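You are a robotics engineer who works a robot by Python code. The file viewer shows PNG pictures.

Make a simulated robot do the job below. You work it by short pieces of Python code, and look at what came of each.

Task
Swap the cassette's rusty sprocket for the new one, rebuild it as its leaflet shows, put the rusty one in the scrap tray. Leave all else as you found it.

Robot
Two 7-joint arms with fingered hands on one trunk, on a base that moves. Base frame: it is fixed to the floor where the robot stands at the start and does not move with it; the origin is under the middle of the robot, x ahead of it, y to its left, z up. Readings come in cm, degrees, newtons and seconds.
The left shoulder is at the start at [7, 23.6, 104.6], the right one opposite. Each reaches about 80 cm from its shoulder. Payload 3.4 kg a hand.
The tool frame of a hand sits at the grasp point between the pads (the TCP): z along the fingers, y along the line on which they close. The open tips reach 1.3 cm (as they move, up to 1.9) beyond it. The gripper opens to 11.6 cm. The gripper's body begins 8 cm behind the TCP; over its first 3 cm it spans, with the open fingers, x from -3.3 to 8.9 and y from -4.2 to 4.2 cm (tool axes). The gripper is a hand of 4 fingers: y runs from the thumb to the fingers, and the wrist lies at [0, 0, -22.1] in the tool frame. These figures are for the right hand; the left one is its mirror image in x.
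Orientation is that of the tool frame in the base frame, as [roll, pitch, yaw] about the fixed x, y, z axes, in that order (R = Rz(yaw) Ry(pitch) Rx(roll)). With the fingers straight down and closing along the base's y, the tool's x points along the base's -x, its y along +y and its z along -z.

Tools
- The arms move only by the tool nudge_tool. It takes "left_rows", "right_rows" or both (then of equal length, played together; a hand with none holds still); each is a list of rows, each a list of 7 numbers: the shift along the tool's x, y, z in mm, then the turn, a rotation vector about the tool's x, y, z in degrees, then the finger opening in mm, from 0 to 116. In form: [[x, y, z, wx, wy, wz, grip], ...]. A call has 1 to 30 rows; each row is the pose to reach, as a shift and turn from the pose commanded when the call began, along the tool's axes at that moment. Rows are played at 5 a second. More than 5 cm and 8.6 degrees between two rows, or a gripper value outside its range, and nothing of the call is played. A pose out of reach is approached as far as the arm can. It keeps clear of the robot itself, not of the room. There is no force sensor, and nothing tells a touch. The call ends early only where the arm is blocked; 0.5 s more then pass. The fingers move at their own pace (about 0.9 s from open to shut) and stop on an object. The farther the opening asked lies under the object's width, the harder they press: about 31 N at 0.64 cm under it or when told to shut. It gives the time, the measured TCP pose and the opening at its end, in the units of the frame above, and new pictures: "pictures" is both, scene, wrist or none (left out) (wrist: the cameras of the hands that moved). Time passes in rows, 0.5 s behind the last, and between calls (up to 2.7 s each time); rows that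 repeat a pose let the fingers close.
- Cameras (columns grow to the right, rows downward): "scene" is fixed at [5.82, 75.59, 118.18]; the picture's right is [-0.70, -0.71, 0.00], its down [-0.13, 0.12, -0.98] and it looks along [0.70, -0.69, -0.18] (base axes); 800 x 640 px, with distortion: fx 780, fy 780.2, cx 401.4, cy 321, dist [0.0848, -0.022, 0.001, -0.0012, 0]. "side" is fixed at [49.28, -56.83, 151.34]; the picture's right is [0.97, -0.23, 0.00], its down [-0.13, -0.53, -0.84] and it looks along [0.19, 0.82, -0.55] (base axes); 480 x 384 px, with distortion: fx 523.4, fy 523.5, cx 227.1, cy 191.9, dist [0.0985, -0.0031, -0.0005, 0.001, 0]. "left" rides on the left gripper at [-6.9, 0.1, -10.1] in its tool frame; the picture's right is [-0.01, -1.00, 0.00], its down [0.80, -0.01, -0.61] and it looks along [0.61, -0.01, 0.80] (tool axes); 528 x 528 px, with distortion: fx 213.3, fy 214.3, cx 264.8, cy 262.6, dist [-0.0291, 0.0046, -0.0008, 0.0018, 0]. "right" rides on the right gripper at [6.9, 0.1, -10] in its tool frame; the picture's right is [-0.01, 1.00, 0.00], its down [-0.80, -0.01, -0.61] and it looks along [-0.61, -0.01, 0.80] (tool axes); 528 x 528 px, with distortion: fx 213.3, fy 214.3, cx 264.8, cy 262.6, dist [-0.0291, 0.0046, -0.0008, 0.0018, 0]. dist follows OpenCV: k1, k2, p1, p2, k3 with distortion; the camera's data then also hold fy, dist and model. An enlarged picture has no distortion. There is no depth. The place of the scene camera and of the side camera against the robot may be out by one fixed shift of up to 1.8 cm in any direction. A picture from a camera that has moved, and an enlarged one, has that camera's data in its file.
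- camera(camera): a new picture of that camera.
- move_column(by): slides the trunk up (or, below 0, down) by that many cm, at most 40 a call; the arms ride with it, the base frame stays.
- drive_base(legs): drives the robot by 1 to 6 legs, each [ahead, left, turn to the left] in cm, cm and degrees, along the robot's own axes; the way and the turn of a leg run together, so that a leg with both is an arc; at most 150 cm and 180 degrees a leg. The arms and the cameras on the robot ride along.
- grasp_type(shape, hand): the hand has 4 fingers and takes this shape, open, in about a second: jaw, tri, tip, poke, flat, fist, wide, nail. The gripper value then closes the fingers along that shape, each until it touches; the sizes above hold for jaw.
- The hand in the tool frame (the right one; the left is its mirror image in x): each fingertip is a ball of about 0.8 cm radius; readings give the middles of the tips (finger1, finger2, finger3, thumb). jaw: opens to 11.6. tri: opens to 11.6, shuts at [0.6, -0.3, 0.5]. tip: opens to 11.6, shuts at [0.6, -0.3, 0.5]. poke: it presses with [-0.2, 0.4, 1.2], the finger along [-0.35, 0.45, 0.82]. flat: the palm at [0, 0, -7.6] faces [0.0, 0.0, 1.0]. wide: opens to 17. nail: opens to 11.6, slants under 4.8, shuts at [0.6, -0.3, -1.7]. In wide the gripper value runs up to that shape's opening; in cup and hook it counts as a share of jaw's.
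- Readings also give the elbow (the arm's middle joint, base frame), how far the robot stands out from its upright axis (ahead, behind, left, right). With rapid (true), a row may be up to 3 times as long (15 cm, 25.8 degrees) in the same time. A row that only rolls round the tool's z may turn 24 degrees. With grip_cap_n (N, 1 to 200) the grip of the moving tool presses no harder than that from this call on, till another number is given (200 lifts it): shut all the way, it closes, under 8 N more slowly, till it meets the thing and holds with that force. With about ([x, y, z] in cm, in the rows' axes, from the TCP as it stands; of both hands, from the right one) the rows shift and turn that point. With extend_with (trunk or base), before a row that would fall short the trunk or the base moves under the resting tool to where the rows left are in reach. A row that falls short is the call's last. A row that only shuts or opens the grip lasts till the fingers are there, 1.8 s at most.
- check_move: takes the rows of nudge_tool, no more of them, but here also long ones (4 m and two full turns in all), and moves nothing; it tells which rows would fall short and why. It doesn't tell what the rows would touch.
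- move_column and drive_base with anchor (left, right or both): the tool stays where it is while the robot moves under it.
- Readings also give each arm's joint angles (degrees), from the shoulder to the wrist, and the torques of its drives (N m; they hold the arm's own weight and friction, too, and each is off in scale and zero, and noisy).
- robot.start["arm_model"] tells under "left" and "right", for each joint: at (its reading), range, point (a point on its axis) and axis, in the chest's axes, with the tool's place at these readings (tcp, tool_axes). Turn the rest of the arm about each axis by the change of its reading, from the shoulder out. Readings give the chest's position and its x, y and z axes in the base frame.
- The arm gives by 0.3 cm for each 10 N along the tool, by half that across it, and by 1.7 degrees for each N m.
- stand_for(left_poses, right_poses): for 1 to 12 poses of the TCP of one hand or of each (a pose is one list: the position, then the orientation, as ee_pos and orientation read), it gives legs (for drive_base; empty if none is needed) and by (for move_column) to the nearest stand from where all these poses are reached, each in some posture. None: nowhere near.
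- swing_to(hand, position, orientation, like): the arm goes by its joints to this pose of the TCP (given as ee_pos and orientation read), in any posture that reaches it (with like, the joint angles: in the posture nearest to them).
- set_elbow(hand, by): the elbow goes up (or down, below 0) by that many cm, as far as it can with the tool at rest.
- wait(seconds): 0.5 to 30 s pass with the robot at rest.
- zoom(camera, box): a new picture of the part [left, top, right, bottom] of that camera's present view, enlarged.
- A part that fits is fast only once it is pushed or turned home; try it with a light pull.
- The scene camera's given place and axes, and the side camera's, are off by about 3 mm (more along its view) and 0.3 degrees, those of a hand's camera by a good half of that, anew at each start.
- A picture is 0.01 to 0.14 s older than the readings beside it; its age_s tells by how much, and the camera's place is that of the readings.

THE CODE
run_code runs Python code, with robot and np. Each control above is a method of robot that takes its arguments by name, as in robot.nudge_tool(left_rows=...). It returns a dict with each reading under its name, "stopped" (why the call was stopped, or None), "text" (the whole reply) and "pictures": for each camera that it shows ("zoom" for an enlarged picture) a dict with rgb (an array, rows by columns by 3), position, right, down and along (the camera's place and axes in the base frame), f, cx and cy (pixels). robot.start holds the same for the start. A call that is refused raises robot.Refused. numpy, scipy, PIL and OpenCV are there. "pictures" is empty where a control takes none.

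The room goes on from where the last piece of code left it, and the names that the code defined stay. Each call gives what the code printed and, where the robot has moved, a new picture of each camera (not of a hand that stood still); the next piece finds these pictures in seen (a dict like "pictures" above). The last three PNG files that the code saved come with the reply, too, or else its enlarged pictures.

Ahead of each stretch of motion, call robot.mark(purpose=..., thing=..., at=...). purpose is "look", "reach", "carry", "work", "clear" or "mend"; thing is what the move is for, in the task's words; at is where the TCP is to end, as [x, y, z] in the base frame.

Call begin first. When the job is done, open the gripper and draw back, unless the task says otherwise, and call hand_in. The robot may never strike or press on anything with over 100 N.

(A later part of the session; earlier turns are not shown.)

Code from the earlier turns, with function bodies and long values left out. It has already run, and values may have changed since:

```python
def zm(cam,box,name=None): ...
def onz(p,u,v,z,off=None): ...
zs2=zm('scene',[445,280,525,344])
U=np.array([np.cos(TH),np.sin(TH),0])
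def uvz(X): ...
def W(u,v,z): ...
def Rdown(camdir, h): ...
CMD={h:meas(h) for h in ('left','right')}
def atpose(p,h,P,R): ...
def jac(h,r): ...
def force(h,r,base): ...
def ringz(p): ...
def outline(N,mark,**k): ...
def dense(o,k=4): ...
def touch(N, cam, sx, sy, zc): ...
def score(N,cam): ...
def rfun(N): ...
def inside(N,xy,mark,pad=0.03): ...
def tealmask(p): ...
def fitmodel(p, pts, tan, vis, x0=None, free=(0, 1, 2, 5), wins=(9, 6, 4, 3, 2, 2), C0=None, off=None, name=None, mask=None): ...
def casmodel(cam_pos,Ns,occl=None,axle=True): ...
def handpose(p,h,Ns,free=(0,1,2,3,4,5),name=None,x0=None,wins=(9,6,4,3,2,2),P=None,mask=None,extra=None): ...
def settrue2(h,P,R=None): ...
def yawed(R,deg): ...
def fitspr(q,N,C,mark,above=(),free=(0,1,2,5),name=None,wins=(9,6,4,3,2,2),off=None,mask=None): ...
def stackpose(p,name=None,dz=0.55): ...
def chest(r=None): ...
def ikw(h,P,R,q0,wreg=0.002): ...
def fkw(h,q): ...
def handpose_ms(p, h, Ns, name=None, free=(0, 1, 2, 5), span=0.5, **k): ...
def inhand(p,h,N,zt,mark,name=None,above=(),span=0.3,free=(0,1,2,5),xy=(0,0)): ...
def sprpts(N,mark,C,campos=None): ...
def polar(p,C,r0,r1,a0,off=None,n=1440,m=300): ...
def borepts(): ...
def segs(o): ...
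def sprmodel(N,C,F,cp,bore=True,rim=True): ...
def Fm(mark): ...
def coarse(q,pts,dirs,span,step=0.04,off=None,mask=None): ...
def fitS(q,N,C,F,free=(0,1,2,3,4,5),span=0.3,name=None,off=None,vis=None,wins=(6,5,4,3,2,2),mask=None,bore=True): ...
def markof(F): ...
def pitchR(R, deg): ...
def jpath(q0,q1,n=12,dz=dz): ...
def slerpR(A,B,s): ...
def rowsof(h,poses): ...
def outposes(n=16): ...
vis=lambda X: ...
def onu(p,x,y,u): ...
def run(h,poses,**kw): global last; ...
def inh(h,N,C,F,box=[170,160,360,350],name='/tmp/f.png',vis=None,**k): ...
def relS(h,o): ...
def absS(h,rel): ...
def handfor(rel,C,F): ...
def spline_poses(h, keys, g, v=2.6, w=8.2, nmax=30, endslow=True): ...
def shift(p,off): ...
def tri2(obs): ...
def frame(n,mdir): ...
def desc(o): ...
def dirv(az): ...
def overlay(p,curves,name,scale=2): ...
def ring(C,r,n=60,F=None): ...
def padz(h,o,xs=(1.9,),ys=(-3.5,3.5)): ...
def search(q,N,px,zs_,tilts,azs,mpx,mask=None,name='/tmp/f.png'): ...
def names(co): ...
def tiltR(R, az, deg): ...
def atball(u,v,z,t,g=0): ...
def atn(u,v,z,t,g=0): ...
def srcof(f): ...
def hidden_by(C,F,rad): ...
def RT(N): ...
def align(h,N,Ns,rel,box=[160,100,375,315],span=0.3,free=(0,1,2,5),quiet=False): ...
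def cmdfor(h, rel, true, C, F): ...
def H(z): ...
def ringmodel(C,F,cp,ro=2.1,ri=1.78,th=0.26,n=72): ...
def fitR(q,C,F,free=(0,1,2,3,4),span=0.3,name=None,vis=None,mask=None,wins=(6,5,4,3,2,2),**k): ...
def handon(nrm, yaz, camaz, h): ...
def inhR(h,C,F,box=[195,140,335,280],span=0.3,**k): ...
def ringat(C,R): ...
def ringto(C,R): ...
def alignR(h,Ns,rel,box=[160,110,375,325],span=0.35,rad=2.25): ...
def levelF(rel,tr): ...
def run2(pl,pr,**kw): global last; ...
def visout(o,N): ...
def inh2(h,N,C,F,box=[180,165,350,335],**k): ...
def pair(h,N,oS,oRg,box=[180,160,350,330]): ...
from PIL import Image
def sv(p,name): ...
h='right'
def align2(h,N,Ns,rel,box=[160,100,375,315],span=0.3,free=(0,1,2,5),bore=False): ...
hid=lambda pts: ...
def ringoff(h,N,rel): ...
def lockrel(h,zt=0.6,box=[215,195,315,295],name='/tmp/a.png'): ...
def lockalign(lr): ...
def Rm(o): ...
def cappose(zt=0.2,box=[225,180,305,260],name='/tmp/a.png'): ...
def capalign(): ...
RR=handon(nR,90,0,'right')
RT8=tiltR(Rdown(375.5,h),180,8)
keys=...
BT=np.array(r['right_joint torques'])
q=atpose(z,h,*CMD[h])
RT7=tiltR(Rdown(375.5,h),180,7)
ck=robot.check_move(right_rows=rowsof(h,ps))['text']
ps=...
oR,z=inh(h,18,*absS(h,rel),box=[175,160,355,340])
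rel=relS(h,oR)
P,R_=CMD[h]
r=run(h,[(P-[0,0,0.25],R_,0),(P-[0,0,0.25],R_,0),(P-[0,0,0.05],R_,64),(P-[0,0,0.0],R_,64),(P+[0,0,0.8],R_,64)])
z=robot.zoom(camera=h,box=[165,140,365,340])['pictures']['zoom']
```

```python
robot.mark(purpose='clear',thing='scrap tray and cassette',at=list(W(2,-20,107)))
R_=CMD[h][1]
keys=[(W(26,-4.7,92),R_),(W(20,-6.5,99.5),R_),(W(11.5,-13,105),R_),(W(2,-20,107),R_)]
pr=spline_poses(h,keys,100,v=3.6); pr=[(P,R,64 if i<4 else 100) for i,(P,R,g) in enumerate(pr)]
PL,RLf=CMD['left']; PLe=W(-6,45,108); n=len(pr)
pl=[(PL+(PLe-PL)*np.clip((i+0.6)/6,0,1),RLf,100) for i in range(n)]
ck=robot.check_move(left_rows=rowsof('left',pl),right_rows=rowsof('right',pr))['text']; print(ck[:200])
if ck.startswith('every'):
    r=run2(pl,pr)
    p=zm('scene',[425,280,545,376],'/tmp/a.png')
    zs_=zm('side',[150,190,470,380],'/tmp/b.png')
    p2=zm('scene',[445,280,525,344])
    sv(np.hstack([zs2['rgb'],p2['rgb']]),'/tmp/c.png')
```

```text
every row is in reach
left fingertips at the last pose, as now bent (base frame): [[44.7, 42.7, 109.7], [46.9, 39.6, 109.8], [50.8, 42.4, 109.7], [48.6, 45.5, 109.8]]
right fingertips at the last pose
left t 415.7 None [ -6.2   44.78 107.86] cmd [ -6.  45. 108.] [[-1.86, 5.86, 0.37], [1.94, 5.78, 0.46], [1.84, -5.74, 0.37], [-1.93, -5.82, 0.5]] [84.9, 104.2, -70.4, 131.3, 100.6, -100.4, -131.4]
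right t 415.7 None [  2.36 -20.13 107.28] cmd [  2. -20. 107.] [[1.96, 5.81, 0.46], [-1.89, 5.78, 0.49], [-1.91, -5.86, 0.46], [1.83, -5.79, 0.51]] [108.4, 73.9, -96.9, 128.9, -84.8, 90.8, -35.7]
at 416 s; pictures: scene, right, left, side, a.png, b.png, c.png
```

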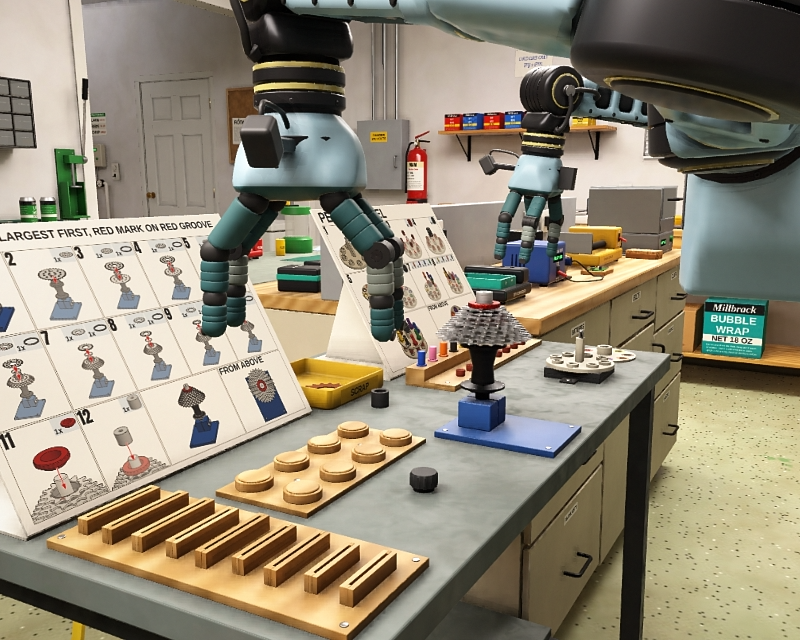

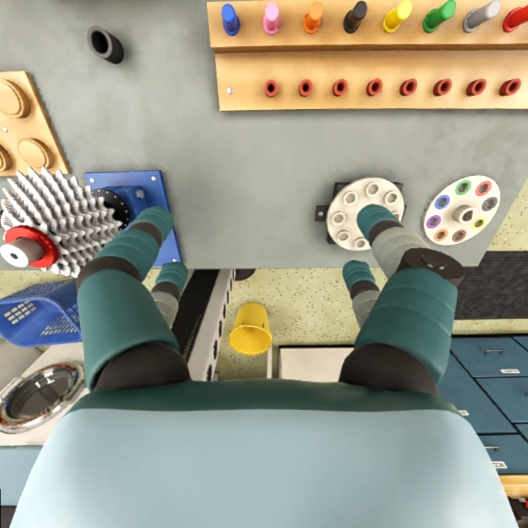

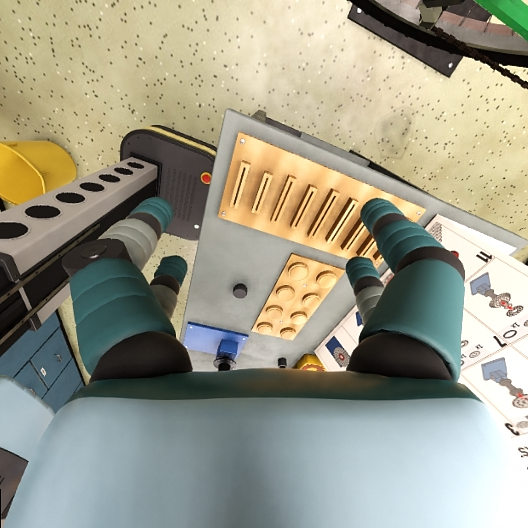

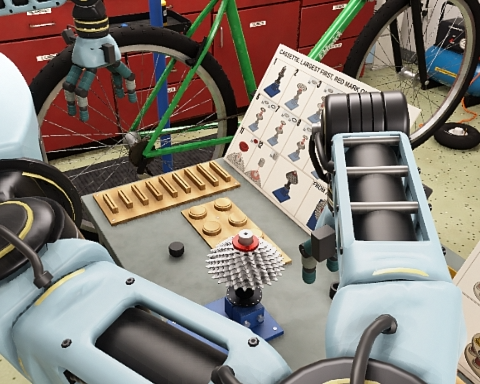

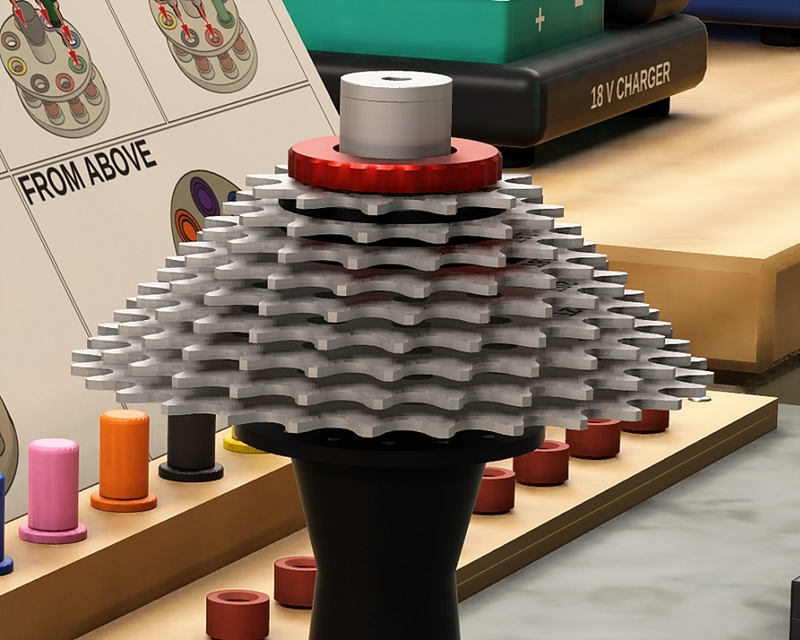

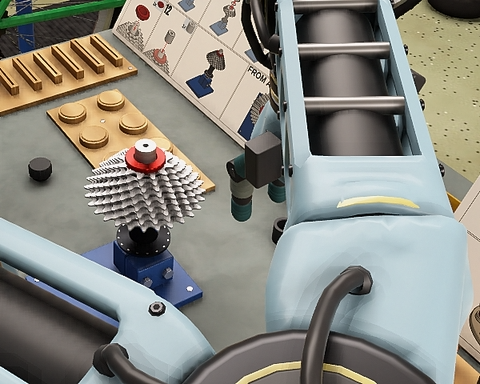

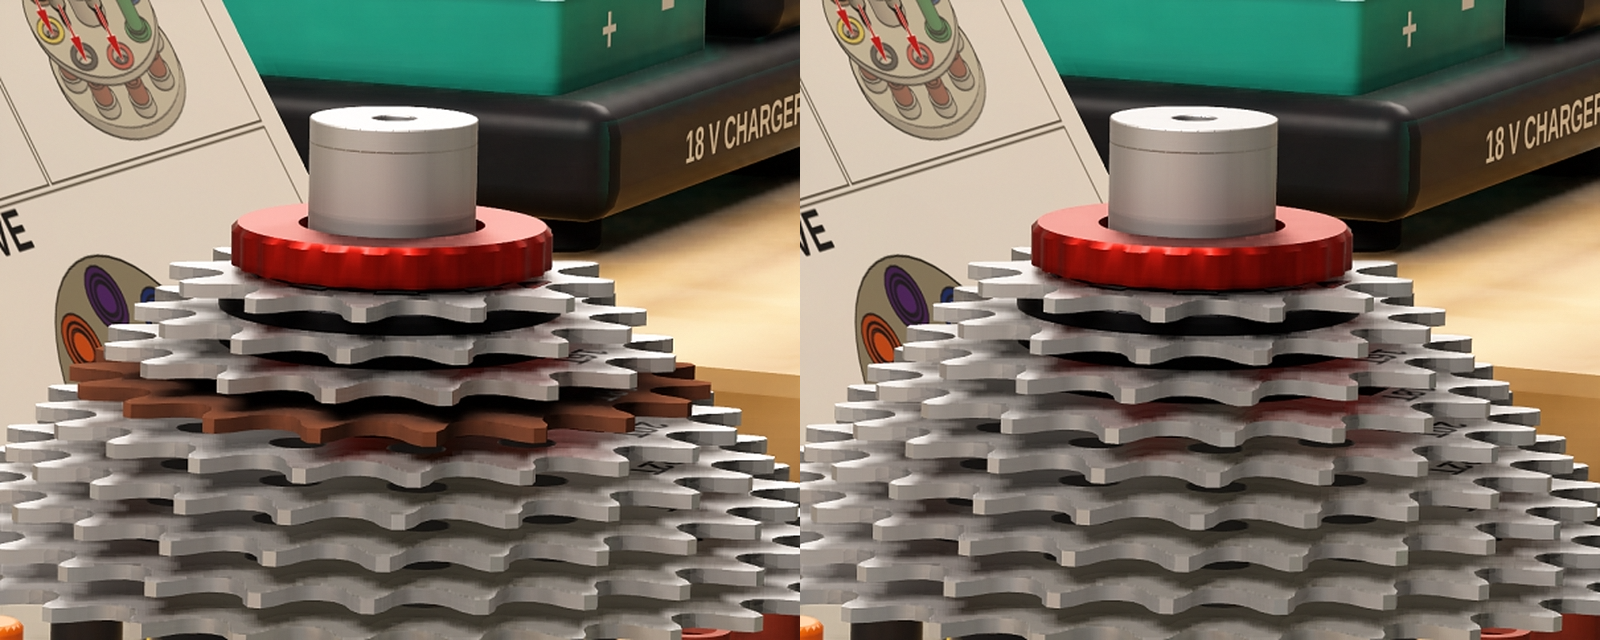

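```python
s0=robot.start['pictures']['scene']['rgb']; s1=robot.camera(camera='scene')['pictures']['scene']['rgb']
a0=np.array(Image.fromarray(s0[290:640,0:700]).resize((1400,700),Image.BICUBIC)); a1=np.array(Image.fromarray(s1[290:640,0:700]).resize((1400,700),Image.BICUBIC))
sv(np.vstack([a0,a1]),'/tmp/a.png')
zt_=zm('scene',[285,345,395,425],'/tmp/b.png')
```

```text
at 416 s; pictures: a.png, b.png
```

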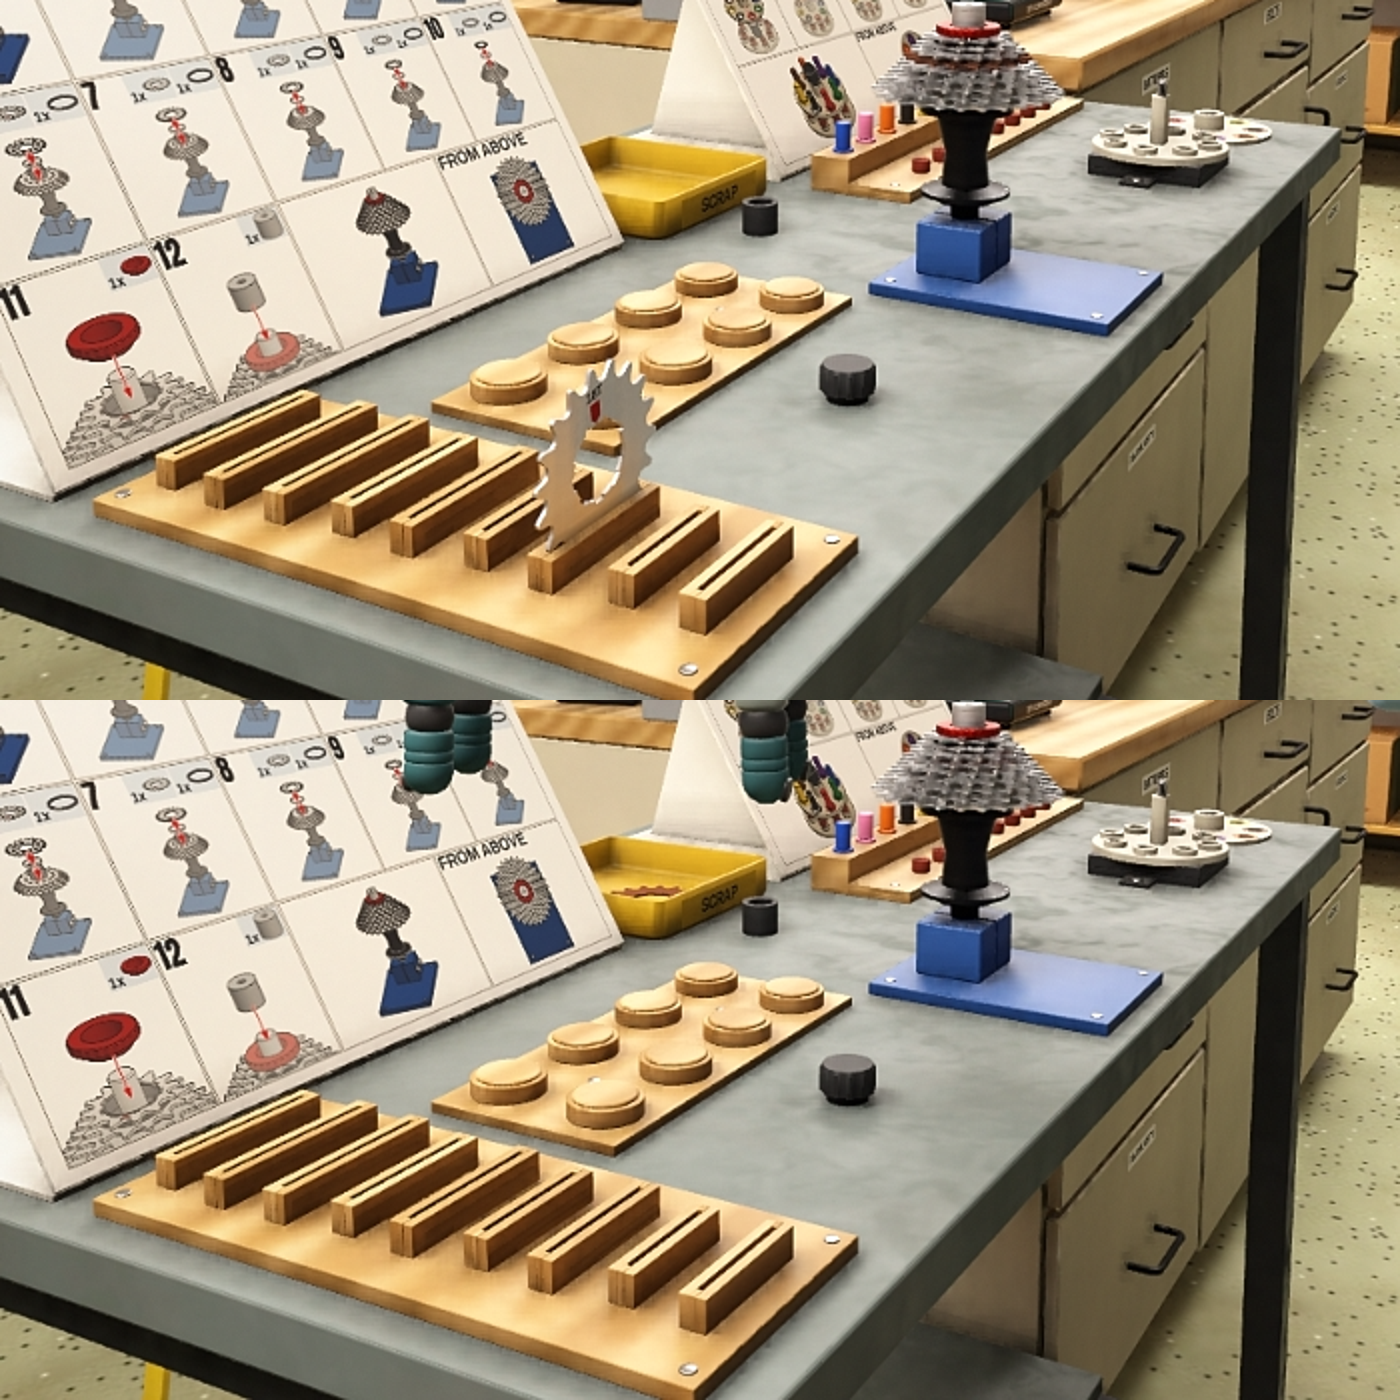

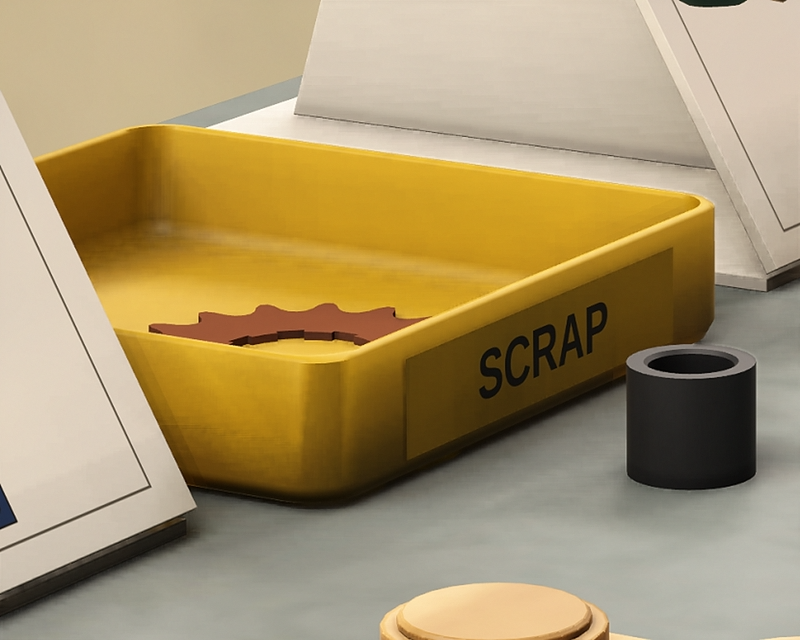

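Request:
hand_in()

```text
Handed in.
```

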